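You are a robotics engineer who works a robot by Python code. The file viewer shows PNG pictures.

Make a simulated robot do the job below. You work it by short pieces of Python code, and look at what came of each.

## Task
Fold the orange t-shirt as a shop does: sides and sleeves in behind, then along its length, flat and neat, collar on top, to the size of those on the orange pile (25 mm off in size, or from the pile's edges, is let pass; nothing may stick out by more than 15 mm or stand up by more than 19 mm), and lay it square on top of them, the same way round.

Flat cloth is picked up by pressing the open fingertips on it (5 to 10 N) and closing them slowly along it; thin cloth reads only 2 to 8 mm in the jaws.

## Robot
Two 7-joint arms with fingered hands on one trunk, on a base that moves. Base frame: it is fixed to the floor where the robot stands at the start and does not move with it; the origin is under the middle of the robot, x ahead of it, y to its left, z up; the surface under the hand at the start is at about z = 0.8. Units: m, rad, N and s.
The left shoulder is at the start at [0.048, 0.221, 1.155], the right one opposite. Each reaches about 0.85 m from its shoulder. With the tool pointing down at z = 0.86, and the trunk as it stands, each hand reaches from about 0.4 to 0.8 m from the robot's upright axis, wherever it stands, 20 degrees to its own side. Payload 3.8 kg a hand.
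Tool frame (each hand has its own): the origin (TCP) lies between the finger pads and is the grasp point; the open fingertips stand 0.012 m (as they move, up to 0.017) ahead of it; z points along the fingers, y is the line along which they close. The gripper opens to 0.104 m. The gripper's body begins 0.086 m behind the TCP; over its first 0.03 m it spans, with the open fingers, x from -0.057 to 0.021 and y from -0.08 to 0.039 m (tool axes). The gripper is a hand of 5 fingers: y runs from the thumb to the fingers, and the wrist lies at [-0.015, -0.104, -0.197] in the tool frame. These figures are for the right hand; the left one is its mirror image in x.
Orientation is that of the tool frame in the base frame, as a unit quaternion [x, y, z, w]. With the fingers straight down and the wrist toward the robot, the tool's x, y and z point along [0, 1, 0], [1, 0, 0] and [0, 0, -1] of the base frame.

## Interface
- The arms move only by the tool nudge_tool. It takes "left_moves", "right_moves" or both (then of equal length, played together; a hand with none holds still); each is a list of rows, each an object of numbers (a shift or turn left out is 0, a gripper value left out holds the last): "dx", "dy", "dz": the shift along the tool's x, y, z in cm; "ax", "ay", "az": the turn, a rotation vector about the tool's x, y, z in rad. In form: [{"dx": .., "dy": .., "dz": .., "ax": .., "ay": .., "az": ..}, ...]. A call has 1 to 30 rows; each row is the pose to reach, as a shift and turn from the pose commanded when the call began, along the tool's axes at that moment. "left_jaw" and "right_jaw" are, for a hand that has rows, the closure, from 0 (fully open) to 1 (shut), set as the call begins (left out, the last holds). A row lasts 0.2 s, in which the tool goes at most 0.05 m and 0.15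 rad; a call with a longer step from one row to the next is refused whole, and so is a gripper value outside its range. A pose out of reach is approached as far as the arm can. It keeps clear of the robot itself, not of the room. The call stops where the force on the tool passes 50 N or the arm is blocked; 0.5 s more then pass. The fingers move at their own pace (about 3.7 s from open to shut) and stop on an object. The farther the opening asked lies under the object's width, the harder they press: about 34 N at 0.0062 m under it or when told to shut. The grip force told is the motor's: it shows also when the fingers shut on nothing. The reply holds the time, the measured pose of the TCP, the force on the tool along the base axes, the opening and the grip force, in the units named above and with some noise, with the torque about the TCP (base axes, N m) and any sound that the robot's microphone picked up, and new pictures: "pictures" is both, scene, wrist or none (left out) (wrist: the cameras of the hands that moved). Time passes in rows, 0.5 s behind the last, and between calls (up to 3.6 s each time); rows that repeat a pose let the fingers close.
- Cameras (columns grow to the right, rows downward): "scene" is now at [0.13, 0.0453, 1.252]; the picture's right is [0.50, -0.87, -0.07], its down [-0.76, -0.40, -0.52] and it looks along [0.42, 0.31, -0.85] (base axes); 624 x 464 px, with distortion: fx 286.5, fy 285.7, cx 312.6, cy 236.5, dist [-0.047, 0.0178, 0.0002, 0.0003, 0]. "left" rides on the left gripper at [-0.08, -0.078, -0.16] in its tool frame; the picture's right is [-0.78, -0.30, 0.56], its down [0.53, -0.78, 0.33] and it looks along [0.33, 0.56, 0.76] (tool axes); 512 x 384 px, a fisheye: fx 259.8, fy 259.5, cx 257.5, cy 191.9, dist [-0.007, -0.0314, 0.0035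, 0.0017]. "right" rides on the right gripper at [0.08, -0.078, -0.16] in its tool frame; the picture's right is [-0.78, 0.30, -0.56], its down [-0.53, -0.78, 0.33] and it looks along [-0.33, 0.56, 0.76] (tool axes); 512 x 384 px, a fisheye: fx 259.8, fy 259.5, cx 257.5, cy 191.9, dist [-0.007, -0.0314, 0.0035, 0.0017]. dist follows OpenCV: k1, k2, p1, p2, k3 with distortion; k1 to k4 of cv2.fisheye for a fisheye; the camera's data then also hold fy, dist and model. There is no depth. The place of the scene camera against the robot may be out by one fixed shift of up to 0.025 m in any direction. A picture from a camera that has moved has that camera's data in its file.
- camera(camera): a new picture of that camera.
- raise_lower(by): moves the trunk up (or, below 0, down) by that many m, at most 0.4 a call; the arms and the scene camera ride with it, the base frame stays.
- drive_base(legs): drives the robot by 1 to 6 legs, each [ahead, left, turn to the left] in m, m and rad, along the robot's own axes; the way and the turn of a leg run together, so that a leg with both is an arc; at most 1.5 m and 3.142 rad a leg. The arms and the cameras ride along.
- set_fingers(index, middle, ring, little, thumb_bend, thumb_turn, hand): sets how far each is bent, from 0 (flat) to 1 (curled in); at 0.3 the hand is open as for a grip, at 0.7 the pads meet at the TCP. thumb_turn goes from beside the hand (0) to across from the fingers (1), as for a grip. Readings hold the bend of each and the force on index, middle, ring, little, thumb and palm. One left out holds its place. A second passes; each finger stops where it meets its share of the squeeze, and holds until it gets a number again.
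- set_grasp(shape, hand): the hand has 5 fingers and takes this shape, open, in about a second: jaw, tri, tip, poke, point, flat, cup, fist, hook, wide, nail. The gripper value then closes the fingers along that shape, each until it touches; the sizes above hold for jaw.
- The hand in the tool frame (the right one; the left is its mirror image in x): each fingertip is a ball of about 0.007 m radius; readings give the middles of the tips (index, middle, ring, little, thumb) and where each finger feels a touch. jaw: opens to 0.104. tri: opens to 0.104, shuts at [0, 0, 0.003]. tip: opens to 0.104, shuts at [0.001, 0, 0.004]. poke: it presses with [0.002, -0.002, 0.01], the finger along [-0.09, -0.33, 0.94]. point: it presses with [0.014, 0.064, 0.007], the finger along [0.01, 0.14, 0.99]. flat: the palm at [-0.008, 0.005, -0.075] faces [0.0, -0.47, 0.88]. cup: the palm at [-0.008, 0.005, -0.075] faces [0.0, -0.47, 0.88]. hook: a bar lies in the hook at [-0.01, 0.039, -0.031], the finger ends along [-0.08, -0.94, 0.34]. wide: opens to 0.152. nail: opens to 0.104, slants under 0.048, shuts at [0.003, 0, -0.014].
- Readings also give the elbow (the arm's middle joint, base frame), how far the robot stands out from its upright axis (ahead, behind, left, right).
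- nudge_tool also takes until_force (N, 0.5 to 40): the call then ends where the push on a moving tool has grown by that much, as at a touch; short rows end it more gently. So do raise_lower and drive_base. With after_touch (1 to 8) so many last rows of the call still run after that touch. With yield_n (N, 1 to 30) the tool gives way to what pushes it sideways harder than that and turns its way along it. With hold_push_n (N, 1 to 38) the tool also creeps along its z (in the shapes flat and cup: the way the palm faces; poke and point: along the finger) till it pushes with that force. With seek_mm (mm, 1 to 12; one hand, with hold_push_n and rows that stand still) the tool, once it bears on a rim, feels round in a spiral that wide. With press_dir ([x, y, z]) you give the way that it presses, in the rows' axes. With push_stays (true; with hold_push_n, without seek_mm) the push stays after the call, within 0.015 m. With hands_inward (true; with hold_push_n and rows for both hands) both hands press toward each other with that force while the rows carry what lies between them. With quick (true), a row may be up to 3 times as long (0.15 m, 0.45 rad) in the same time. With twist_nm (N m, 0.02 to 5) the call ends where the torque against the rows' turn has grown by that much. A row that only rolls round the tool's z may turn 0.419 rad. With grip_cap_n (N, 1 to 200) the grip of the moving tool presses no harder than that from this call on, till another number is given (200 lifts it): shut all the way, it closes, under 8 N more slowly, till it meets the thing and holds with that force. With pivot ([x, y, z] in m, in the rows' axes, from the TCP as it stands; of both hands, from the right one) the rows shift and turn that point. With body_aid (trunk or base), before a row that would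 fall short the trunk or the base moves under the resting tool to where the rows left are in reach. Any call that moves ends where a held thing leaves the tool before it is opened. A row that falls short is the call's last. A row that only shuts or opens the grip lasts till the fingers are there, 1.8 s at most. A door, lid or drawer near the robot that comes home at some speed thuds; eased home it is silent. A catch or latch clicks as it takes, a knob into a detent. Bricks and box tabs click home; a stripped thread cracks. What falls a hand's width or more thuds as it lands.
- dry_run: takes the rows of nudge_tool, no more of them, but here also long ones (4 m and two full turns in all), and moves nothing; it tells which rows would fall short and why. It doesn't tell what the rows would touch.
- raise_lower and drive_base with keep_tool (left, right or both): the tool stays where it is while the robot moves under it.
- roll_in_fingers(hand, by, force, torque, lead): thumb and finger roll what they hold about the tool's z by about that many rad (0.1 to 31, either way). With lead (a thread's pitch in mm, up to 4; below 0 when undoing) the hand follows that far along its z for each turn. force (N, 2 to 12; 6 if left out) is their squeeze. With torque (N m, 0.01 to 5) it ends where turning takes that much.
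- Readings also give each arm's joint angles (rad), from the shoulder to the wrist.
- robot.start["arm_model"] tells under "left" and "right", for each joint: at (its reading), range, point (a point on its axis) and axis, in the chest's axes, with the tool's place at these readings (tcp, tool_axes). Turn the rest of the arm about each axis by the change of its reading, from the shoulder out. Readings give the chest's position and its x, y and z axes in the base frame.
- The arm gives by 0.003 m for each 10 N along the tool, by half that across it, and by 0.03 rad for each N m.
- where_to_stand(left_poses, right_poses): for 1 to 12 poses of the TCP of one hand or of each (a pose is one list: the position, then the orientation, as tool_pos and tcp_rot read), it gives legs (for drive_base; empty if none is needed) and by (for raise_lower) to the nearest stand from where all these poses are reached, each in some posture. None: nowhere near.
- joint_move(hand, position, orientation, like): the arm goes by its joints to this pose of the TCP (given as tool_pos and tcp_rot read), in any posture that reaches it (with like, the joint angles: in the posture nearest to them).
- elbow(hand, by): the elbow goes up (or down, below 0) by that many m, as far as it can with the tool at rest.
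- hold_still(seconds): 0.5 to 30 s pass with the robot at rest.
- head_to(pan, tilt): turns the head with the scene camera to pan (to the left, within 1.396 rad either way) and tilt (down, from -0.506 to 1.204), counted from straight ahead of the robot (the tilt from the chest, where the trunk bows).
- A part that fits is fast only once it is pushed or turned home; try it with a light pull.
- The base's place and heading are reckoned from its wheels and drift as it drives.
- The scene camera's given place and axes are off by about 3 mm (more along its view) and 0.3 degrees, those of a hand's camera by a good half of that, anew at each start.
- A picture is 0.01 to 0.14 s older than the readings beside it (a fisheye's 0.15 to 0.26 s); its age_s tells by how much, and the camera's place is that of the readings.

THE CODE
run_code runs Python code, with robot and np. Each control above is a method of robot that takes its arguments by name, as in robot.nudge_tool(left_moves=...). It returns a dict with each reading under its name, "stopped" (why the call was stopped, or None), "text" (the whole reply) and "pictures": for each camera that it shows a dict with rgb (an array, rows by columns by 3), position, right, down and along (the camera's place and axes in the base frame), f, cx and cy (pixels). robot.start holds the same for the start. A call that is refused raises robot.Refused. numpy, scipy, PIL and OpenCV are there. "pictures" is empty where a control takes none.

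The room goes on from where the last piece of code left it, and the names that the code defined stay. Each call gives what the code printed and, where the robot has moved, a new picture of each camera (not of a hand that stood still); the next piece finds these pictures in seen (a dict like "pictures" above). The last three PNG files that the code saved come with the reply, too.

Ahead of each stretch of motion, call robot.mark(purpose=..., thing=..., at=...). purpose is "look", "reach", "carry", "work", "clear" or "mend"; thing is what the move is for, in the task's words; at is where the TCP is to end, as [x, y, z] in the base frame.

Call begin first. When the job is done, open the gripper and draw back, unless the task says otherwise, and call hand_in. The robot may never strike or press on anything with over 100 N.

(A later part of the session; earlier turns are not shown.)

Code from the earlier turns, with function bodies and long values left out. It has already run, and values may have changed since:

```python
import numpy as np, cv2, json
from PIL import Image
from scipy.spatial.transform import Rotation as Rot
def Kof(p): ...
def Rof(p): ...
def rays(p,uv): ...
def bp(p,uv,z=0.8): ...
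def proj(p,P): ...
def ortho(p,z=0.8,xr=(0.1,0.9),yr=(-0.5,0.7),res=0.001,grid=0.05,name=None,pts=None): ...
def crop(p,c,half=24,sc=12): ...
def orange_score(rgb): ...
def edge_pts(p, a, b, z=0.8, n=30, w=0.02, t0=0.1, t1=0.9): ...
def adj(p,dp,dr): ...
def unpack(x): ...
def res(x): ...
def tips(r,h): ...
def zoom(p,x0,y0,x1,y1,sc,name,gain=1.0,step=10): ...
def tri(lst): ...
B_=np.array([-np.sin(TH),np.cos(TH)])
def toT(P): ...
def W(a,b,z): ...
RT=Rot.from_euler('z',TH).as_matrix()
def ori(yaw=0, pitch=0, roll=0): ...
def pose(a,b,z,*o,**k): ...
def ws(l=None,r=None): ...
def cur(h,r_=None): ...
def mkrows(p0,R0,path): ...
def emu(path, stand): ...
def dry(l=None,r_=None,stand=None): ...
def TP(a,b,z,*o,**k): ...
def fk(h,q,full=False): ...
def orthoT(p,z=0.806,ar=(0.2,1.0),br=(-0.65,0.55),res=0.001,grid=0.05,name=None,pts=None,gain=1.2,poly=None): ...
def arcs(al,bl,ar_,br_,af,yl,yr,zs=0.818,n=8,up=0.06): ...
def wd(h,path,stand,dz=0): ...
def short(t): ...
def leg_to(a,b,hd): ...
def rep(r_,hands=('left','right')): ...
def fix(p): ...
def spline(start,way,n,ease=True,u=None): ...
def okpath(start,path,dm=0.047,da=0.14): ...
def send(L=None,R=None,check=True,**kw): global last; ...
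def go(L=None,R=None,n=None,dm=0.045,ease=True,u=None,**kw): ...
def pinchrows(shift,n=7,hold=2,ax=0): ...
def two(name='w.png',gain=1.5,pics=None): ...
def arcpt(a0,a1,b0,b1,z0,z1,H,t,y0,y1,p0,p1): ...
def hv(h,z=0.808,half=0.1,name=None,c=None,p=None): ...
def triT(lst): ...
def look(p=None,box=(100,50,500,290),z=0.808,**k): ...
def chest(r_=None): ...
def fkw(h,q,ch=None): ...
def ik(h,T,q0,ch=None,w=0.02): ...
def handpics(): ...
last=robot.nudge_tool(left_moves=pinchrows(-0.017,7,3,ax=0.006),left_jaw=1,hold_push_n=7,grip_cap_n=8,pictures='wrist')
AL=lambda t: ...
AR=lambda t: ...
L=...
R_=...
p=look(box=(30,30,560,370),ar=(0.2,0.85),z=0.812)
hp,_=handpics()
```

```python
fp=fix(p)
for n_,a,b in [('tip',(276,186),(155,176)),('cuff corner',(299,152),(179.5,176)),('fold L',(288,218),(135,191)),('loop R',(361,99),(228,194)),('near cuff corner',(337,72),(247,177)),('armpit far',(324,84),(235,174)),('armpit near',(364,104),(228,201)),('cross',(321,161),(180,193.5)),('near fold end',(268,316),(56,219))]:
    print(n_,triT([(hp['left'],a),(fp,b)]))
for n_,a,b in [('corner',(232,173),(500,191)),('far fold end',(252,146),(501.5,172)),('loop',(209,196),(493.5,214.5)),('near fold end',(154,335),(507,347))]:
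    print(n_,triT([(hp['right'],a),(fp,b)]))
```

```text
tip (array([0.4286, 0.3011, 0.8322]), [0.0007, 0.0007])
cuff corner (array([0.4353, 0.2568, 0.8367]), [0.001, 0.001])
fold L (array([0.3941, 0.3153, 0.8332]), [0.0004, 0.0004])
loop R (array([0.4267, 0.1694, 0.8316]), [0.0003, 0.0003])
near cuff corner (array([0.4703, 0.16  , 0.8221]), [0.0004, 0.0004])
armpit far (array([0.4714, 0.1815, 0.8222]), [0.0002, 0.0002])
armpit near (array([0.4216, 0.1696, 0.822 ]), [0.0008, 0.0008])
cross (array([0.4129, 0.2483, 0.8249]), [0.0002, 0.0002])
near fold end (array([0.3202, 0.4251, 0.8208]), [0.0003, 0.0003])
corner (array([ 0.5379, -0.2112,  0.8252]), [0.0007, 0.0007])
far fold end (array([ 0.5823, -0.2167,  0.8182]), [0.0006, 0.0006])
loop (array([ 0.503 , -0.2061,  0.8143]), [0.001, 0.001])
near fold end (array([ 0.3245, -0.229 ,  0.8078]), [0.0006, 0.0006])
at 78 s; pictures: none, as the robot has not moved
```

```python
def hemfold(st,d1=0.135,H=0.24,b0=-0.205,b1=0.394,yl=0,yr=0,roll=10):
    # arm-only path relative to the start stand (the drive in the middle is left out)
    L=[];R_=[]
    for db,z_,ro in [(0,0.9,0),(0,0.815,0),(0.02,0.9,0),(0.07,0.99,0),(d1,0.81+H,0),(2*d1-0.07,0.99,-roll/2),(2*d1-0.02,0.9,-roll),(2*d1,0.835,-roll),(2*d1+0.03,0.9,-roll)]:
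        L.append(TP(0.338,b0+db,z_,yl,0,ro)); R_.append(TP(0.57,b0+db,z_,yr,0,ro))
    return L,R_
print(ori(0,0,-10)[:,2]@np.r_[B_,0])
for dz in (0,0.06,0.12):
  for st in [(-0.03,-0.205,20),(-0.06,-0.23,20),(-0.03,-0.27,30),(-0.06,-0.17,10),(-0.02,-0.32,40),(-0.08,-0.15,0)]:
    L,R_=hemfold(st); sh=lambda P:[(p_-[0,0,dz],R) for p_,R in P]
    print(dz,st,wd('left',L,st,dz-0.06).round(2),wd('right',R_,st,dz-0.06).round(2),'\n     ',short(dry(sh(L),sh(R_),st)))
```

```text
-0.17364817766693033
0 (-0.03, -0.205, 20) [0.36 0.37 0.35 0.34 0.34 0.31 0.3  0.32 0.32] [0.41 0.42 0.42 0.46 0.51 0.55 0.59 0.61 0.63] 
      left hand would fall short: row 1, 2, 3, 4, 5 (row 1: joint 4 at its end (1 is at the shoulder); short by 0.404 m and 0.367 rad; another posture of th
0 (-0.06, -0.23, 20) [0.37 0.38 0.36 0.36 0.36 0.34 0.34 0.35 0.36] [0.45 0.46 0.46 0.5  0.55 0.59 0.63 0.65 0.67] 
      left hand would fall short: row 1, 2, 3, 4 (row 1: joint 4 at its end (1 is at the shoulder); short by 0.371 m and 0.332 rad; another posture of the a | right hand would fall short: row 8, 9 (row 8: joint 2 at its end (1 is at the shoulder); short by 0.023 m and 0.0 rad; no clear posture reaches the la
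0 (-0.03, -0.27, 30) [0.36 0.37 0.35 0.35 0.37 0.35 0.36 0.38 0.39] [0.41 0.42 0.42 0.46 0.52 0.56 0.61 0.63 0.65] 
      left hand would fall short: row 1, 2, 3, 4 (row 1: joint 4 at its end (1 is at the shoulder); short by 0.395 m and 0.419 rad; another posture of the a | right hand would fall short: row 9 (row 9: the arm is stretched; short by 0.021 m and 0.0 rad; the last pose is in reach with the trunk moved by -0.05
0 (-0.06, -0.17, 10) [0.38 0.39 0.36 0.35 0.34 0.3  0.29 0.3  0.3 ] [0.47 0.48 0.48 0.5  0.55 0.59 0.63 0.64 0.66] 
      left hand would fall short: row 1, 2, 3, 4 (row 1: joint 4 at its end (1 is at the shoulder); short by 0.368 m and 0.332 rad; another posture of the a | right hand would fall short: row 8, 9 (row 8: joint 2 at its end (1 is at the shoulder); short by 0.019 m and 0.0 rad; no clear posture reaches the la
0 (-0.02, -0.32, 40) [0.37 0.38 0.36 0.37 0.4  0.4  0.42 0.43 0.45] [0.39 0.4  0.4  0.44 0.51 0.56 0.61 0.63 0.65] 
      left hand would fall short: row 1, 2, 3, 4, 5 (row 1: joint 4 at its end (1 is at the shoulder); short by 0.406 m and 0.506 rad; another posture of th | right hand would fall short: row 9 (row 9: joint 5 at its end (1 is at the shoulder); short by 0.013 m and 0.0 rad; the last pose is in reach with the
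0 (-0.08, -0.15, 0) [0.37 0.38 0.36 0.34 0.33 0.28 0.27 0.28 0.28] [0.52 0.53 0.53 0.55 0.59 0.63 0.66 0.68 0.7 ] 
      left hand would fall short: row 1, 2, 3, 4, 7, 8 (row 1: joint 4 at its end (1 is at the shoulder); short by 0.286 m and 0.332 rad; another posture of | right hand would fall short: row 7, 8, 9 (row 7: joint 2 at its end (1 is at the shoulder); short by 0.078 m and 0.07 rad; no clear posture reaches th
0.06 (-0.03, -0.205, 20) [0.37 0.39 0.35 0.33 0.32 0.3  0.31 0.34 0.33] [0.42 0.44 0.43 0.45 0.5  0.54 0.6  0.62 0.64] 
      left hand would fall short: row 1, 2, 3, 4, 5 (row 1: joint 4 at its end (1 is at the shoulder); short by 0.41 m and 0.367 rad; another posture of the
0.06 (-0.06, -0.23, 20) [0.38 0.4  0.37 0.35 0.34 0.33 0.35 0.37 0.36] [0.46 0.47 0.47 0.49 0.53 0.58 0.64 0.66 0.67] 
      left hand would fall short: row 1, 2, 3, 4 (row 1: joint 4 at its end (1 is at the shoulder); short by 0.379 m and 0.349 rad; another posture of the a | right hand would fall short: row 8, 9 (row 8: joint 2 at its end (1 is at the shoulder); short by 0.043 m and 0.0 rad; the last pose is in reach with 
0.06 (-0.03, -0.27, 30) [0.36 0.39 0.36 0.34 0.35 0.34 0.37 0.39 0.39] [0.41 0.43 0.42 0.45 0.5  0.56 0.61 0.64 0.65] 
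      left hand would fall short: row 1, 2, 3, 4 (row 1: joint 4 at its end (1 is at the shoulder); short by 0.409 m and 0.419 rad; another posture of the a | right hand would fall short: row 9 (row 9: joint 2 at its end (1 is at the shoulder); short by 0.036 m and 0.0 rad; the last pose is in reach with the
0.06 (-0.06, -0.17, 10) [0.38 0.4  0.37 0.34 0.32 0.29 0.29 0.32 0.31] [0.47 0.49 0.48 0.5  0.54 0.58 0.63 0.65 0.66] 
      left hand would fall short: row 1, 2, 3, 4 (row 1: joint 4 at its end (1 is at the shoulder); short by 0.379 m and 0.349 rad; another posture of the a | right hand would fall short: row 8, 9 (row 8: joint 2 at its end (1 is at the shoulder); short by 0.035 m and 0.0 rad; the last pose is in reach with 
0.06 (-0.02, -0.32, 40) [0.37 0.39 0.37 0.36 0.38 0.39 0.42 0.45 0.45] [0.39 0.41 0.41 0.44 0.49 0.55 0.61 0.64 0.65] 
      left hand would fall short: row 1, 2, 3, 4, 5 (row 1: joint 4 at its end (1 is at the shoulder); short by 0.418 m and 0.506 rad; another posture of th | right hand would fall short: row 9 (row 9: the arm is stretched; short by 0.025 m and 0.0 rad; the last pose is in reach with the trunk moved by -0.05
0.06 (-0.08, -0.15, 0) [0.38 0.4  0.36 0.33 0.31 0.27 0.27 0.3  0.28] [0.52 0.54 0.53 0.55 0.58 0.62 0.66 0.69 0.7 ] 
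      left hand would fall short: row 1, 2, 3, 4, 7 (row 1: joint 4 at its end (1 is at the shoulder); short by 0.307 m and 0.332 rad; another posture of th | right hand would fall short: row 7, 8, 9 (row 7: joint 2 at its end (1 is at the shoulder); short by 0.069 m and 0.07 rad; no clear posture reaches th
0.12 (-0.03, -0.205, 20) [0.38 0.41 0.37 0.33 0.31 0.3  0.33 0.36 0.34] [0.43 0.46 0.44 0.45 0.49 0.54 0.61 0.64 0.64] 
      left hand would fall short: row 1, 2, 3, 4, 5 (row 1: joint 4 at its end (1 is at the shoulder); short by 0.428 m and 0.367 rad; another posture of th | right hand would fall short: row 9 (row 9: joint 2 at its end (1 is at the shoulder); short by 0.012 m and 0.0 rad; the last pose is in reach with the
0.12 (-0.06, -0.23, 20) [0.39 0.42 0.38 0.35 0.33 0.33 0.36 0.39 0.38] [0.47 0.5  0.48 0.49 0.53 0.58 0.64 0.67 0.68] 
      left hand would fall short: row 1, 2, 3, 4 (row 1: joint 4 at its end (1 is at the shoulder); short by 0.399 m and 0.349 rad; another posture of the a | right hand would fall short: row 8, 9 (row 8: joint 2 at its end (1 is at the shoulder); short by 0.067 m and 0.0 rad; the last pose is in reach with 
0.12 (-0.03, -0.27, 30) [0.38 0.41 0.37 0.34 0.33 0.34 0.38 0.42 0.41] [0.42 0.45 0.43 0.45 0.49 0.55 0.62 0.65 0.66] 
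      left hand would fall short: row 1, 2, 3, 4 (row 1: joint 4 at its end (1 is at the shoulder); short by 0.422 m and 0.419 rad; another posture of the a | right hand would fall short: row 8, 9 (row 8: joint 2 at its end (1 is at the shoulder); short by 0.012 m and 0.0 rad; the last pose is in reach with 
0.12 (-0.06, -0.17, 10) [0.39 0.43 0.38 0.34 0.31 0.29 0.31 0.35 0.32] [0.48 0.51 0.49 0.5  0.53 0.58 0.64 0.67 0.67] 
      left hand would fall short: row 1, 2, 3, 4 (row 1: joint 4 at its end (1 is at the shoulder); short by 0.394 m and 0.332 rad; another posture of the a | right hand would fall short: row 8, 9 (row 8: joint 2 at its end (1 is at the shoulder); short by 0.058 m and 0.0 rad; the last pose is in reach with 
0.12 (-0.02, -0.32, 40) [0.38 0.42 0.38 0.36 0.37 0.39 0.44 0.47 0.46] [0.41 0.44 0.42 0.44 0.48 0.55 0.62 0.65 0.66] 
      left hand would fall short: row 1, 2, 3, 4, 5 (row 1: joint 4 at its end (1 is at the shoulder); short by 0.433 m and 0.524 rad; another posture of th | right hand would fall short: row 8, 9 (row 8: the arm is stretched; short by 0.01 m and 0.0 rad; the last pose is in reach with the trunk moved by -0.
0.12 (-0.08, -0.15, 0) [0.39 0.42 0.38 0.33 0.3  0.27 0.29 0.33 0.3 ] [0.53 0.56 0.54 0.55 0.58 0.62 0.67 0.7  0.71] 
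      left hand would fall short: row 1, 2, 3, 4, 6 (row 1: joint 4 at its end (1 is at the shoulder); short by 0.328 m and 0.349 rad; another posture of th | right hand would fall short: row 7, 8, 9 (row 7: joint 2 at its end (1 is at the shoulder); short by 0.073 m and 0.052 rad; no clear posture reaches t
at 78 s; pictures: scene
```

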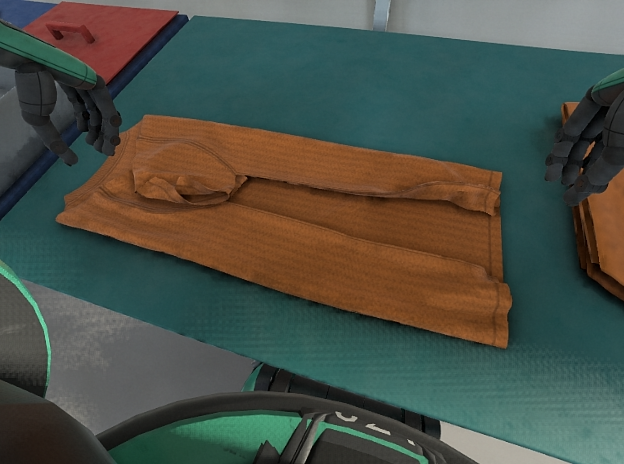

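```python
def rel(x,y,z,*o):
    bx,by,th=last['robot x, y, heading']; Rc=Rot.from_euler('z',th).as_matrix()
    return (np.array([bx,by,0])+Rc@np.array([x,y,z]),Rc@RT.T@ori(*o))
def dry2(L,R_,st,dz=0,preL=None,preR=None):
    sh=lambda P:[(p_-[0,0,dz],R) for p_,R in P]
    L=(preL or [])+emu(sh(L),st) if L else None; R_=(preR or [])+emu(sh(R_),st) if R_ else None
    return short(dry(L,R_))
preL=[rel(0.5,0.3,0.93,-15,-10),rel(0.47,0.05,0.92,-20,0)]; preR=[rel(0.55,-0.25,0.93,-10,0),rel(0.6,-0.25,0.92,-15,0)]
for dz in (0,0.06):
  for st in [(-0.03,-0.205,20),(-0.06,-0.2,20),(-0.03,-0.25,30),(-0.05,-0.15,10),(-0.02,-0.3,40),(-0.05,-0.27,35)]:
    L,R_=hemfold(st,d1=0.125,roll=5)
    print(dz,st,dry2(L,R_,st,dz,preL,preR))
```

```text
0 (-0.03, -0.205, 20) left hand would fall short: row 3, 4, 5, 6, 7 (row 3: joint 1, 2 at its end (1 is at the shoulder); short by 0.126 m and 0.0 rad; another posture of t
0 (-0.06, -0.2, 20) left hand would fall short: row 3, 4, 5, 6, 7 (row 3: joint 1, 2 at its end (1 is at the shoulder); short by 0.134 m and 0.0 rad; another posture of t
0 (-0.03, -0.25, 30) left hand would fall short: row 3, 4, 5, 6, 7 (row 3: joint 1, 2 at its end (1 is at the shoulder); short by 0.139 m and 0.105 rad; another posture of
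0 (-0.05, -0.15, 10) left hand would fall short: row 3, 4, 5, 6, 7 (row 3: joint 1, 2 at its end (1 is at the shoulder); short by 0.122 m and 0.105 rad; another posture of
0 (-0.02, -0.3, 40) left hand would fall short: row 3, 4, 5, 6, 7 (row 3: joint 1, 2 at its end (1 is at the shoulder); short by 0.145 m and 0.209 rad; another posture of
0 (-0.05, -0.27, 35) left hand would fall short: row 3, 4, 5, 6, 7 (row 3: joint 1, 2 at its end (1 is at the shoulder); short by 0.157 m and 0.157 rad; another posture of
0.06 (-0.03, -0.205, 20) left hand would fall short: row 3, 4, 5, 6, 7 (row 3: joint 1, 2 at its end (1 is at the shoulder); short by 0.138 m and 0.0 rad; another posture of t
0.06 (-0.06, -0.2, 20) left hand would fall short: row 3, 4, 5, 6, 7 (row 3: joint 1, 2 at its end (1 is at the shoulder); short by 0.145 m and 0.0 rad; another posture of t
0.06 (-0.03, -0.25, 30) left hand would fall short: row 3, 4, 5, 6, 7 (row 3: joint 1, 2 at its end (1 is at the shoulder); short by 0.149 m and 0.105 rad; another posture of
0.06 (-0.05, -0.15, 10) left hand would fall short: row 3, 4, 5, 6, 7 (row 3: joint 1, 2 at its end (1 is at the shoulder); short by 0.133 m and 0.105 rad; another posture of
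0.06 (-0.02, -0.3, 40) left hand would fall short: row 3, 4, 5, 6, 7 (row 3: joint 1, 2 at its end (1 is at the shoulder); short by 0.156 m and 0.209 rad; another posture of
0.06 (-0.05, -0.27, 35) left hand would fall short: row 3, 4, 5, 6, 7 (row 3: joint 1, 2 at its end (1 is at the shoulder); short by 0.166 m and 0.175 rad; another posture of
at 78 s; pictures: scene
```

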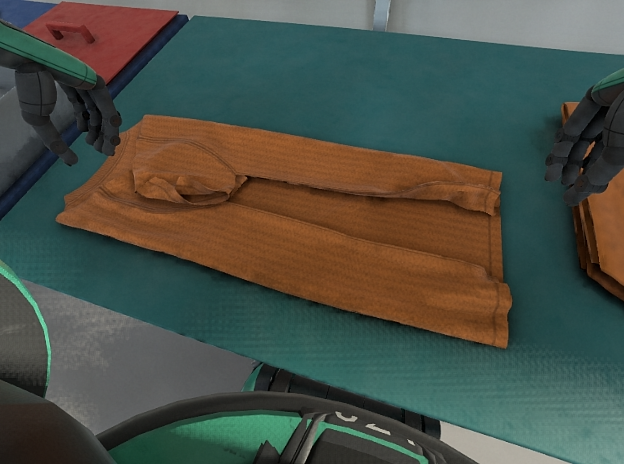

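```python
for dz in (0.06,0.12,0.18):
  for st in [(-0.03,-0.205,20),(-0.03,-0.25,30),(-0.05,-0.15,10),(-0.02,-0.3,40)]:
    L,R_=hemfold(st,d1=0.125,roll=5)
    L=[TP(0.45,0.27,0.88,0,-10),TP(0.45,0.27,0.83,0,-10),TP(0.33,0.27,0.83,0,-10),TP(0.33,0.25,0.89,0,-5),TP(0.36,0.0,0.9,0,0)]+L
    R_=[TP(0.53,-0.19,0.88,0,-10),TP(0.53,-0.19,0.83,0,-10),TP(0.45,-0.19,0.83,0,-10),TP(0.46,-0.2,0.89,0,-5),TP(0.55,-0.2,0.9,0,0)]+R_
    pre=[(cur('left')[0]-[0,0,dz],cur('left')[1])]; prr=[(cur('right')[0]-[0,0,dz],cur('right')[1])]
    print(dz,st,dry2(L,R_,st,dz,pre,prr))
```

```text
0.06 (-0.03, -0.205, 20) every row is in reach
0.06 (-0.03, -0.25, 30) every row is in reach
0.06 (-0.05, -0.15, 10) every row is in reach
0.06 (-0.02, -0.3, 40) left hand would fall short: row 2, 3, 4, 7, 8, 9, 10, 11 (row 2: joint 1, 2 at its end (1 is at the shoulder); short by 0.084 m and 0.087 rad; another
0.12 (-0.03, -0.205, 20) every row is in reach
0.12 (-0.03, -0.25, 30) every row is in reach
0.12 (-0.05, -0.15, 10) every row is in reach
0.12 (-0.02, -0.3, 40) left hand would fall short: row 3 (row 3: the arm is stretched; short by 0.05 m and 0.0 rad; another posture of the arm reaches the last pose; with bo
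0.18 (-0.03, -0.205, 20) every row is in reach
0.18 (-0.03, -0.25, 30) every row is in reach
0.18 (-0.05, -0.15, 10) every row is in reach
0.18 (-0.02, -0.3, 40) left hand would fall short: row 2, 3 (row 2: the arm is stretched; short by 0.019 m and 0.017 rad; another posture of the arm reaches the last pose; w
at 78 s; pictures: scene
```

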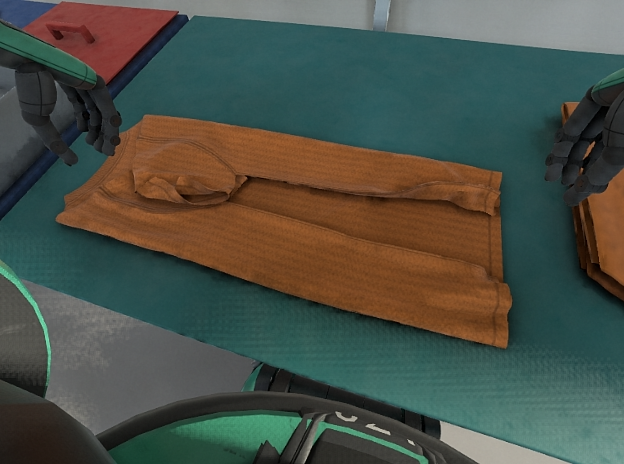

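```python
robot.mark(purpose="reach",thing="turned-back corners of the orange t-shirt",at=list(W(0.45,0.27,0.87)))
last=robot.raise_lower(by=0.12,keep_tool='both'); rep(last); print(last['chest axes'],last['trunk travel left (down, up)'])
last=robot.drive_base(legs=[leg_to(-0.005,-0.205,20)],keep_tool='both'); rep(last)
hpA,_=handpics()
p=look(last['pictures']['scene'],box=(60,60,590,400),ar=(0.2,0.85),z=0.812)
```

```text
t 80.1 stopped None base [ 0.066 -0.07 ] 0.4 chest [0.0741, -0.0521, 1.2191]
left T [0.386  0.3146 0.92  ] F [0.2, 0.2, 0.0] w 0.0274 gf 0.1 ff [0.0, 0.0, 0.0, 0.0, 0.0, 0.0] q [-0.552, 1.229, 0.532, 2.168, 1.237, -1.426, 0.183]
right T [ 0.4751 -0.2298  0.9188] F [0.5, 0.0, -0.1] w 0.0294 gf 0.0 ff [0.1, 0.0, 0.1, 0.0, 0.0, 0.0] q [1.415, 1.021, -1.555, 2.119, -2.044, 1.354, -1.99]
[[0.9587, 0.2746, -0.0743], [-0.2754, 0.9613, 0.0], [0.0714, 0.0205, 0.9972]] [-0.293, 0.164]
t 83.9 stopped None base [-0.005 -0.204] 20.2 chest [0.0438, -0.2048, 1.2218]
left T [0.3852 0.3149 0.9207] F [-0.2, 0.1, -0.2] w 0.0274 gf 0.0 ff [0.0, 0.0, 0.0, 0.0, 0.0, 0.0] q [-1.145, 2.356, 0.71, 1.229, 2.138, -0.929, -0.379]
right T [ 0.4752 -0.2292  0.9204] F [0.6, 0.0, 0.0] w 0.0294 gf 0.1 ff [0.1, 0.0, 0.0, 0.0, 0.0, 0.0] q [1.405, 0.995, -1.531, 1.998, -2.051, 1.424, -1.754]
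at 84 s; pictures: scene, z1.png, o2.png
```

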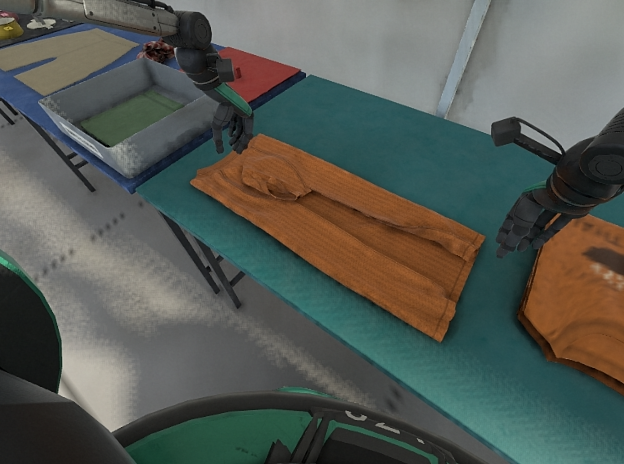

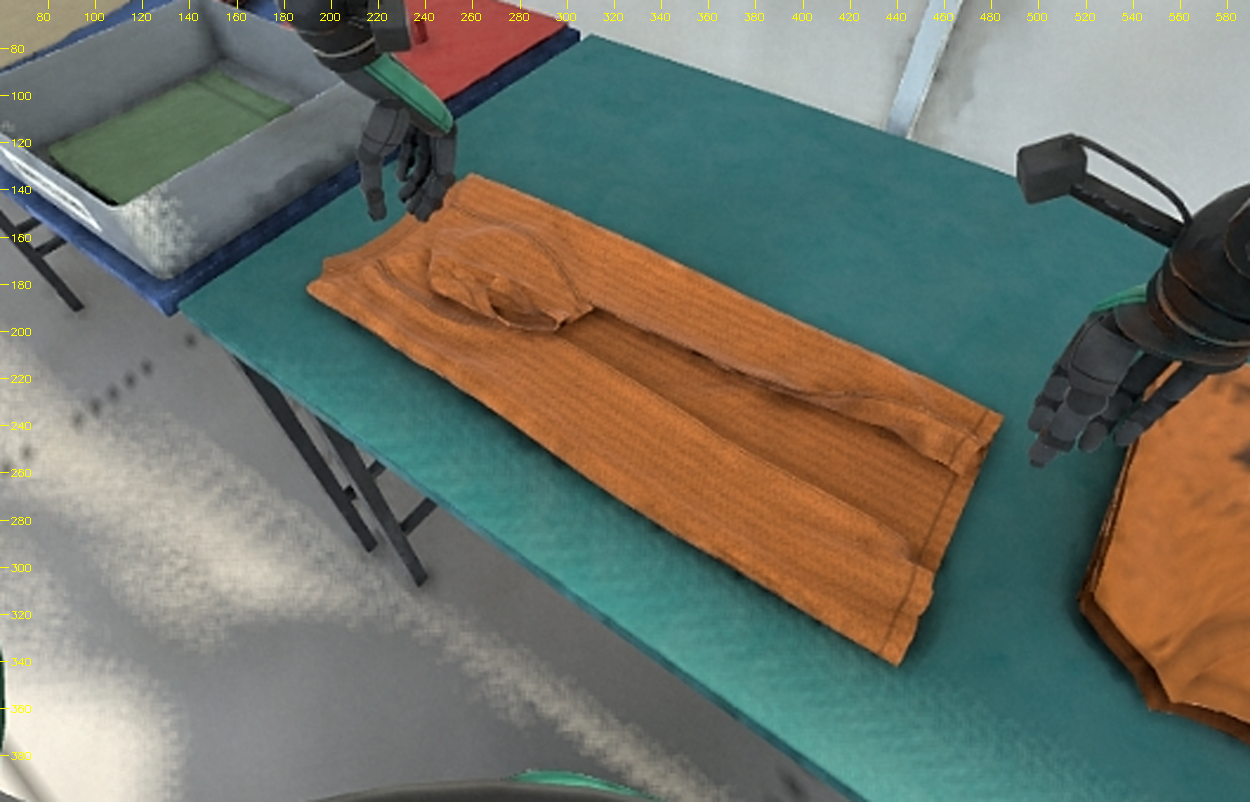

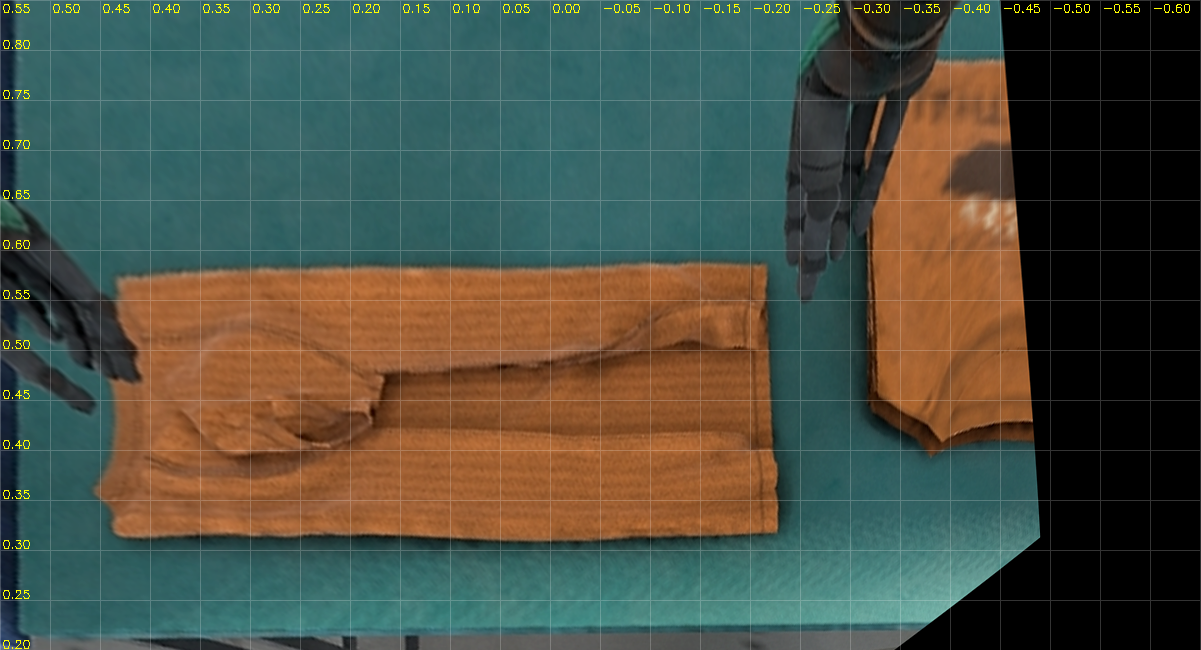

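```python
L0,R0=hemfold(None,d1=0.125,roll=5)
for pi_ in (-20,-10,0):
  for yw in (0,15,30):
    L=[TP(0.45,0.27,0.87,yw,pi_),TP(0.45,0.27,0.825,yw,pi_),TP(0.33,0.27,0.83,yw,pi_)]
    print(pi_,yw,short(dry(L,None)))
for via in ([TP(0.33,0.25,0.89,0,-5),TP(0.36,0.0,0.9,0,0)],[TP(0.28,0.22,0.87,0,0),TP(0.25,0.1,0.87,0,0),TP(0.3,-0.05,0.87,0,0)],[TP(0.25,0.22,0.87,0,10),TP(0.22,0.15,0.87,0,10),TP(0.25,0.05,0.87,0,5),TP(0.3,-0.05,0.87,0,0)]):
    print(short(dry([TP(0.33,0.27,0.88,10,-5)]+via+L0,None)))
```

```text
-20 0 left hand would fall short: row 1, 2, 3 (row 1: joint 1, 2 at its end (1 is at the shoulder); short by 0.033 m and 0.07 rad; another posture of the ar
-20 15 left hand would fall short: row 1, 2, 3 (row 1: joint 1, 2 at its end (1 is at the shoulder); short by 0.025 m and 0.122 rad; another posture of the a
-20 30 left hand would fall short: row 1, 2, 3 (row 1: joint 1, 2 at its end (1 is at the shoulder); short by 0.024 m and 0.175 rad; another posture of the a
-10 0 left hand would fall short: row 2 (row 2: joint 1, 2 at its end (1 is at the shoulder); short by 0.034 m and 0.0 rad; another posture of the arm reach
-10 15 left hand would fall short: row 2 (row 2: joint 1, 2 at its end (1 is at the shoulder); short by 0.029 m and 0.0 rad; another posture of the arm reach
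-10 30 left hand would fall short: row 2 (row 2: joint 1, 2 at its end (1 is at the shoulder); short by 0.031 m and 0.0 rad; another posture of the arm reach
0 0 left hand would fall short: row 2 (row 2: joint 1 at its end (1 is at the shoulder); short by 0.018 m and 0.0 rad; another posture of the arm reaches 
0 15 left hand would fall short: row 2 (row 2: joint 1, 2 at its end (1 is at the shoulder); short by 0.008 m and 0.0 rad; another posture of the arm reach
0 30 left hand would fall short: row 2 (row 2: joint 1, 2 at its end (1 is at the shoulder); short by 0.013 m and 0.0 rad; another posture of the arm reach
left hand would fall short: row 4, 5, 6, 7, 8 (row 4: joint 1, 2 at its end (1 is at the shoulder); short by 0.18 m and 0.0 rad; another posture of th
left hand would fall short: row 4, 5, 6, 7, 8, 9 (row 4: joint 1, 2 at its end (1 is at the shoulder); short by 0.027 m and 0.0 rad; another posture o
left hand would fall short: row 4 (row 4: joint 4 at its end (1 is at the shoulder); short by 0.035 m and 0.035 rad; another posture of the arm reache
at 84 s; pictures: scene
```

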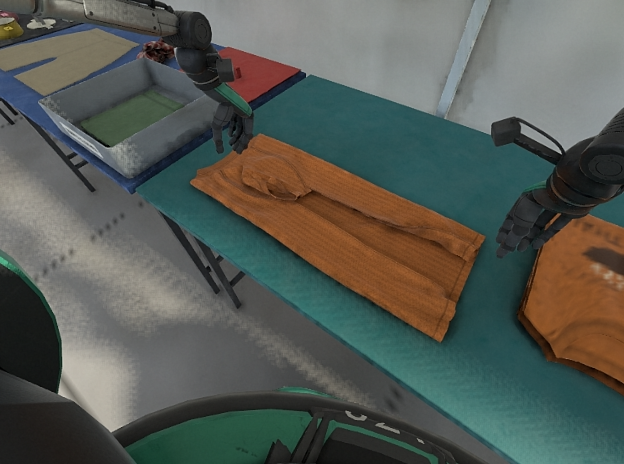

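```python
Th=TP(0.44,0.275,0.91,0,-12)
q,e=ik('left',Th,np.array([0.9,0.7,-0.4,1.1,0.8,-1.3,-0.3])); print(q,e)
try:
    last=robot.joint_move(hand='left',position=[float(v) for v in Th[0]],orientation=[float(v) for v in Rot.from_matrix(Th[1]).as_quat()],like=[float(v) for v in q]); rep(last)
except robot.Refused as ex: print('refused',ex)
```

```text
[ 0.7957  0.6269 -0.4345  1.3523  0.8406 -1.4162 -0.1312] 0.00012003131315228284
t 87.8 stopped None base [-0.005 -0.204] 20.2 chest [0.0429, -0.2033, 1.2216]
left T [0.4406 0.275  0.9098] F [-0.1, 0.2, -0.1] w 0.0274 gf 0.0 ff [0.1, 0.0, 0.1, 0.0, 0.1, 0.1] q [0.801, 0.625, -0.44, 1.353, 0.84, -1.421, -0.127]
right T [ 0.4749 -0.2284  0.9204] F [0.6, -0.3, -0.2] w 0.0294 gf 0.1 ff [0.1, 0.1, 0.0, 0.0, 0.0, 0.0] q [1.405, 0.995, -1.531, 1.998, -2.051, 1.424, -1.754]
at 88 s; pictures: scene, left
```

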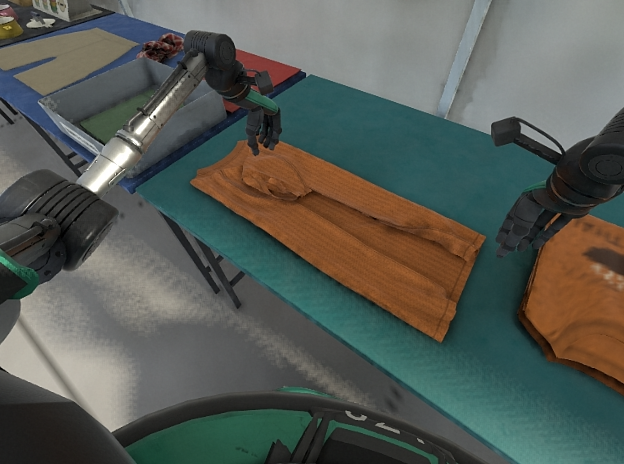

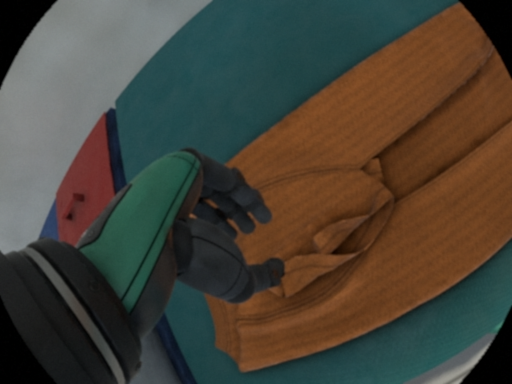

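```python
lA=seen['left']; rA=hpA['right']
go([TP(0.446,0.266,0.855,0,-15)],[TP(0.52,-0.19,0.885,0,-17),TP(0.539,-0.173,0.855,0,-15)],n=6,left_jaw=0.665,right_jaw=0.665)
hpB,_=handpics()
def dense(pA,pB,ar,br,zs=np.arange(0.795,0.85,0.001),res=0.001,win=11):
    best=None;C_=[]
    for z_ in zs:
        ims=[]
        for p_ in (pA,pB):
            im=orthoT(p_,z=z_,ar=ar,br=br,res=res,grid=0,gain=1).astype(np.float32)
            g=np.log(im[...,0]+5); g=cv2.GaussianBlur(g,(0,0),0.8)-cv2.GaussianBlur(g,(0,0),5); ims.append(g)
        f=lambda x:cv2.GaussianBlur(x,(0,0),win/2)
        C_.append(f(ims[0]*ims[1])/np.sqrt(f(ims[0]**2)*f(ims[1]**2)+1e-12))
    C_=np.array(C_); return zs[C_.argmax(0)],C_.max(0)
zoom(hpB['left'],200,120,440,330,5,'z1.png',1.8,20)
zoom(lA,200,120,440,330,5,'z2.png',1.8,20)
zoom(hpB['right'],130,140,330,340,5,'z3.png',1.8,20)
```

```text
t 89.6 stopped None base [-0.005 -0.204] 20.2 chest [0.043, -0.2033, 1.2216]
left T [0.4462 0.2659 0.8544] F [0.0, 0.2, -0.4] w 0.0334 gf 0.1 ff [0.1, 0.0, 0.0, 0.0, 0.1, 0.0] q [0.791, 0.557, -0.492, 1.223, 0.791, -1.344, -0.15]
right T [ 0.5391 -0.1729  0.8546] F [0.6, 0.0, -0.1] w 0.0344 gf 0.1 ff [0.0, 0.1, 0.0, 0.0, 0.0, 0.1] q [1.33, 0.731, -1.581, 1.637, -2.204, 1.276, -1.765]
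["left joints allow a turn about the tool's z of: [0.873, -1.92]", "right joints allow a turn about the tool's z of: [1.745, -0.873]"]
at 90 s; pictures: scene, right, left, z1.png, z2.png, z3.png
```

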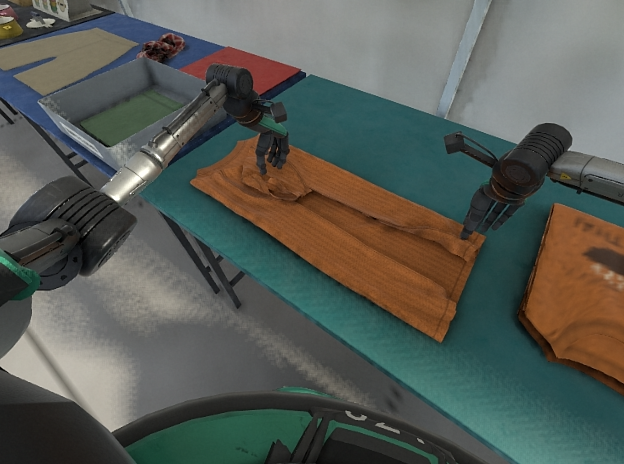

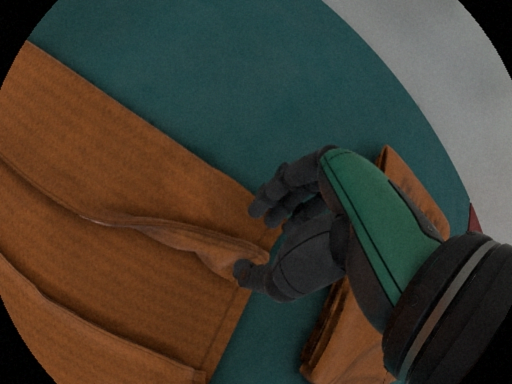

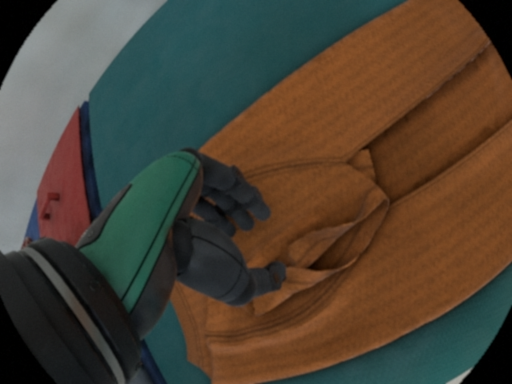

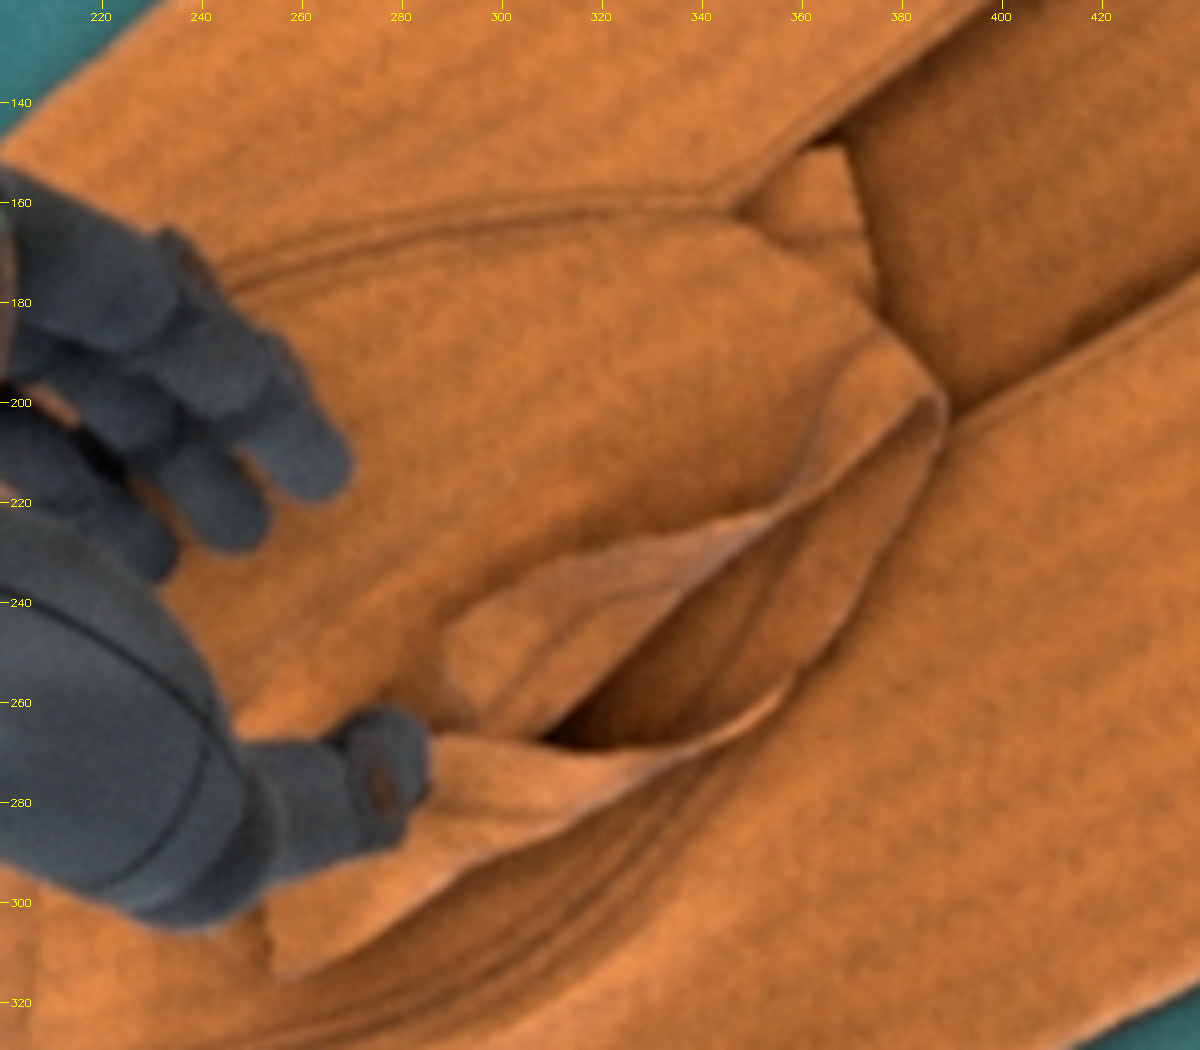

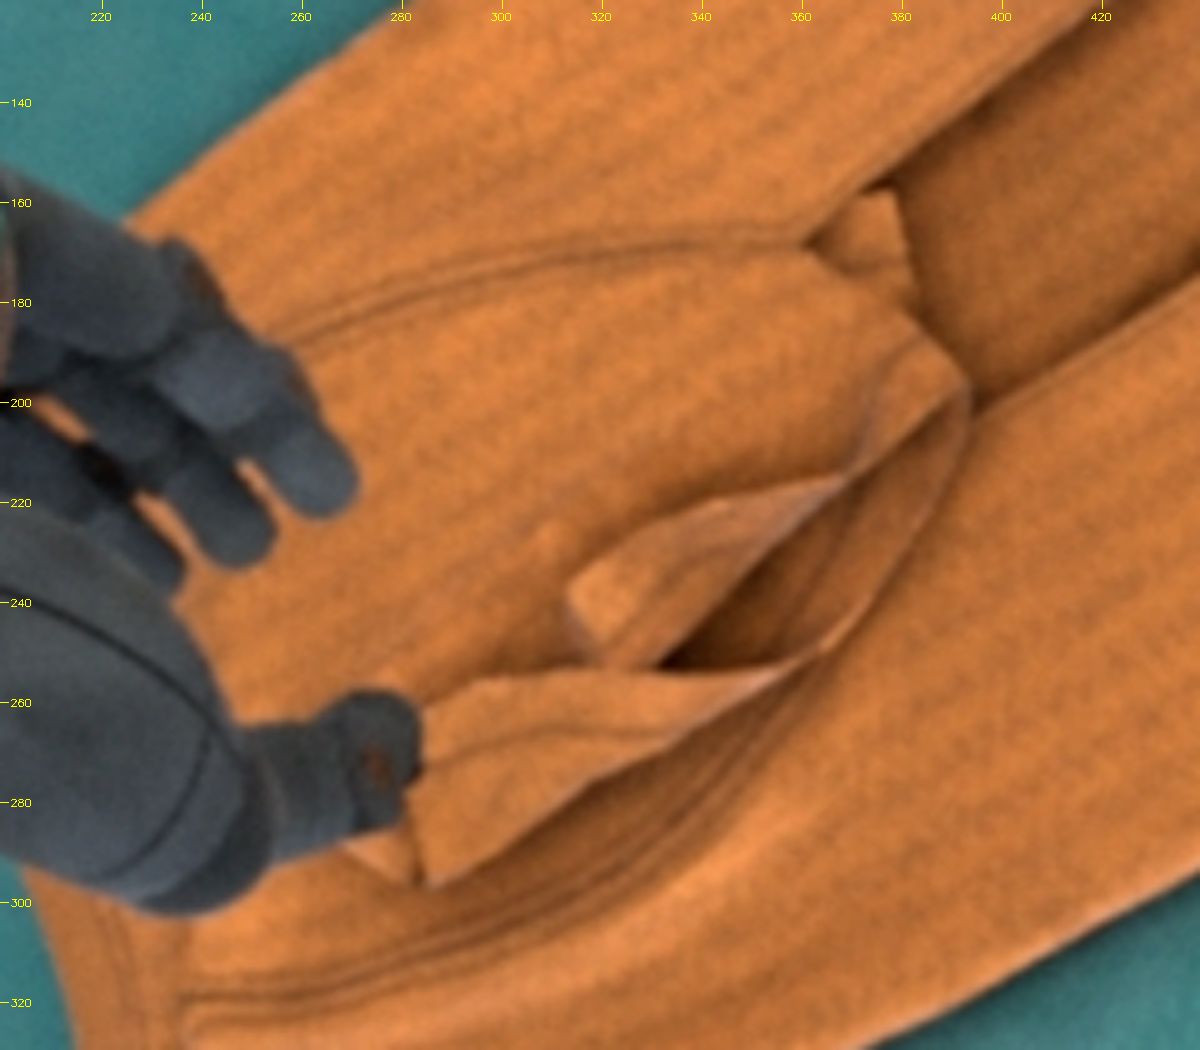

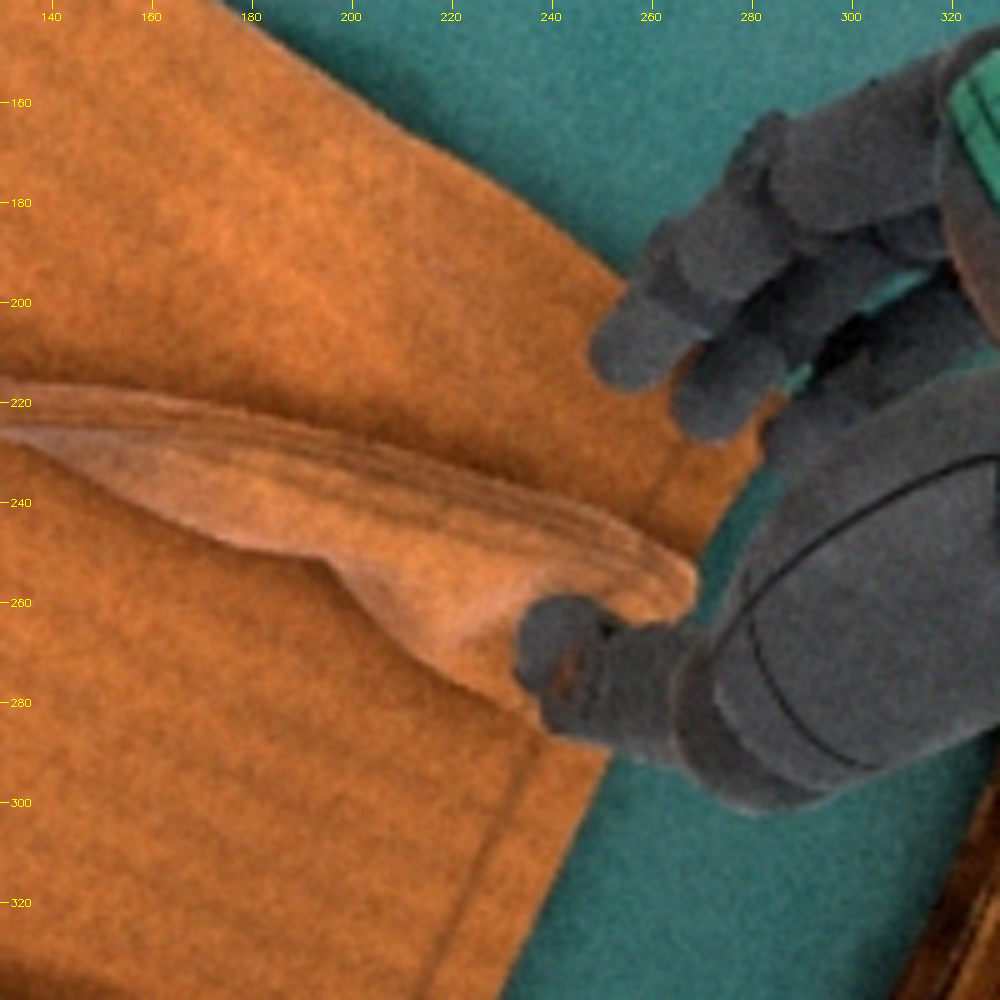

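```python
lB=hpB['left'];rB=hpB['right']
for n_,a,b in [('armpit far',(361,168),(347.5,162)),('near cuff',(378,157.5),(368,148.5)),('loop R',(391,196),(386,198.5)),('lip corner',(313,239),(288.5,247)),('cross',(330,253),(309,267.5)),('lip cross',(369,215),(355,221.5)),('foldL',(286,297),(255.5,315.5)),('near armpit',(395,203),(390,205)),('near fold end',(243,371),(212,384))]:
    print(n_,triT([(lA,a),(lB,b)]))
for n_,a,b in [('corner',(232,173),(269,255)),('notch',(171,160),(195,251)),('hem stitch',(206,195),(238,286))]:
    print(n_,triT([(rA,a),(rB,b)]))
Z,Cf=dense(lA,lB,(0.33,0.58),(0.1,0.36))
import matplotlib; matplotlib.use('Agg'); import matplotlib.pyplot as plt
plt.figure(figsize=(10,8));plt.imshow(np.where(Cf>0.6,Z,np.nan),extent=(0.36,0.1,0.33,0.58),cmap='turbo');plt.colorbar();plt.savefig('d.png')
```

```text
armpit far (array([0.4655, 0.1843, 0.8421]), [0.0006, 0.0006])
near cuff (array([0.4503, 0.1716, 0.895 ]), [0.0003, 0.0003])
loop R (array([0.4254, 0.1762, 0.8632]), [0.0002, 0.0002])
lip corner (array([0.4367, 0.2665, 0.8134]), [0.0002, 0.0002])
cross (array([0.4127, 0.2524, 0.8324]), [0.0005, 0.0005])
lip cross (array([0.424 , 0.2014, 0.8501]), [0.0005, 0.0005])
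foldL (array([0.3937, 0.315 , 0.8341]), [0.0005, 0.0005])
near armpit (array([0.4222, 0.1735, 0.8267]), [0.0001, 0.0001])
near fold end (array([0.3239, 0.4273, 0.8167]), [0.0041, 0.0041])
corner (array([ 0.5418, -0.2147,  0.8108]), [0.0006, 0.0006])
notch (array([ 0.512 , -0.1468,  0.8164]), [0.0, 0.0])
hem stitch (array([ 0.5025, -0.2022,  0.8068]), [0.0006, 0.0006])
Traceback (most recent call last):
  File "code55", line 8, in <module>
    import matplotlib; matplotlib.use('Agg'); import matplotlib.pyplot as plt
    ^^^^^^^^^^^^^^^^^
ModuleNotFoundError: No module named 'matplotlib'
at 90 s; pictures: none, as the robot has not moved
```

```python
def showZ(Z,Cf,ar,br,name,lo=0.8,hi=0.85,th=0.6,sc=3,res=0.001):
    im=cv2.applyColorMap(np.clip((Z-lo)/(hi-lo)*255,0,255).astype(np.uint8),cv2.COLORMAP_TURBO)[...,::-1].copy(); im[Cf<th]=0
    im=cv2.resize(im,None,fx=sc,fy=sc,interpolation=cv2.INTER_NEAREST)
    for i in range(10,Z.shape[0],20):
        for j in range(10,Z.shape[1],20):
            if Cf[i,j]>th: cv2.putText(im,'%d'%round((Z[i,j]-0.8)*1000),(j*sc-8,i*sc+4),0,0.4,(255,255,255),1)
    for i in range(0,Z.shape[0],40): cv2.putText(im,'%.2f'%(ar[1]-i*res),(0,i*sc+4),0,0.4,(255,255,0),1)
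    for j in range(0,Z.shape[1],40): cv2.putText(im,'%.2f'%(br[1]-j*res),(j*sc,10),0,0.4,(255,255,0),1)
    Image.fromarray(im).save(name)
print(hpA['left']['position'],lB['position'],rA['position'],rB['position'])
for n_,a,b in [('armpit far',(324,84),(347.5,162)),('near cuff',(337,72),(368,148.5)),('loop R',(361,99),(386,198.5)),('lip corner',(299,152),(288.5,247)),('cross',(321,161),(309,267.5)),('foldL',(288,218),(255.5,315.5)),('near armpit',(364,104),(390,205))]:
    print(n_,triT([(hpA['left'],a),(lB,b)]))
Z,Cf=dense(hpA['left'],lB,(0.33,0.58),(0.1,0.36)); showZ(Z,Cf,(0.33,0.58),(0.1,0.36),'d.png')
Z,Cf=dense(rA,rB,(0.4,0.62),(-0.25,-0.03)); showZ(Z,Cf,(0.4,0.62),(-0.25,-0.03),'d2.png')
```

```text
[0.2897 0.3279 1.0994] [0.3473 0.2907 1.0297] [ 0.4777 -0.0193  1.0972] [0.5105 0.048  1.0299]
armpit far (array([0.4674, 0.1839, 0.8305]), [0.0007, 0.0007])
near cuff (array([0.466 , 0.1641, 0.8326]), [0.0014, 0.0014])
loop R (array([0.4253, 0.1732, 0.8396]), [0.0022, 0.0022])
lip corner (array([0.4337, 0.2576, 0.8368]), [0.0006, 0.0006])
cross (array([0.4108, 0.2485, 0.8404]), [0.0016, 0.0016])
foldL (array([0.3934, 0.316 , 0.8324]), [0.0007, 0.0007])
near armpit (array([0.4207, 0.1728, 0.8312]), [0.0017, 0.0017])
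at 90 s; pictures: d.png, d2.png
```

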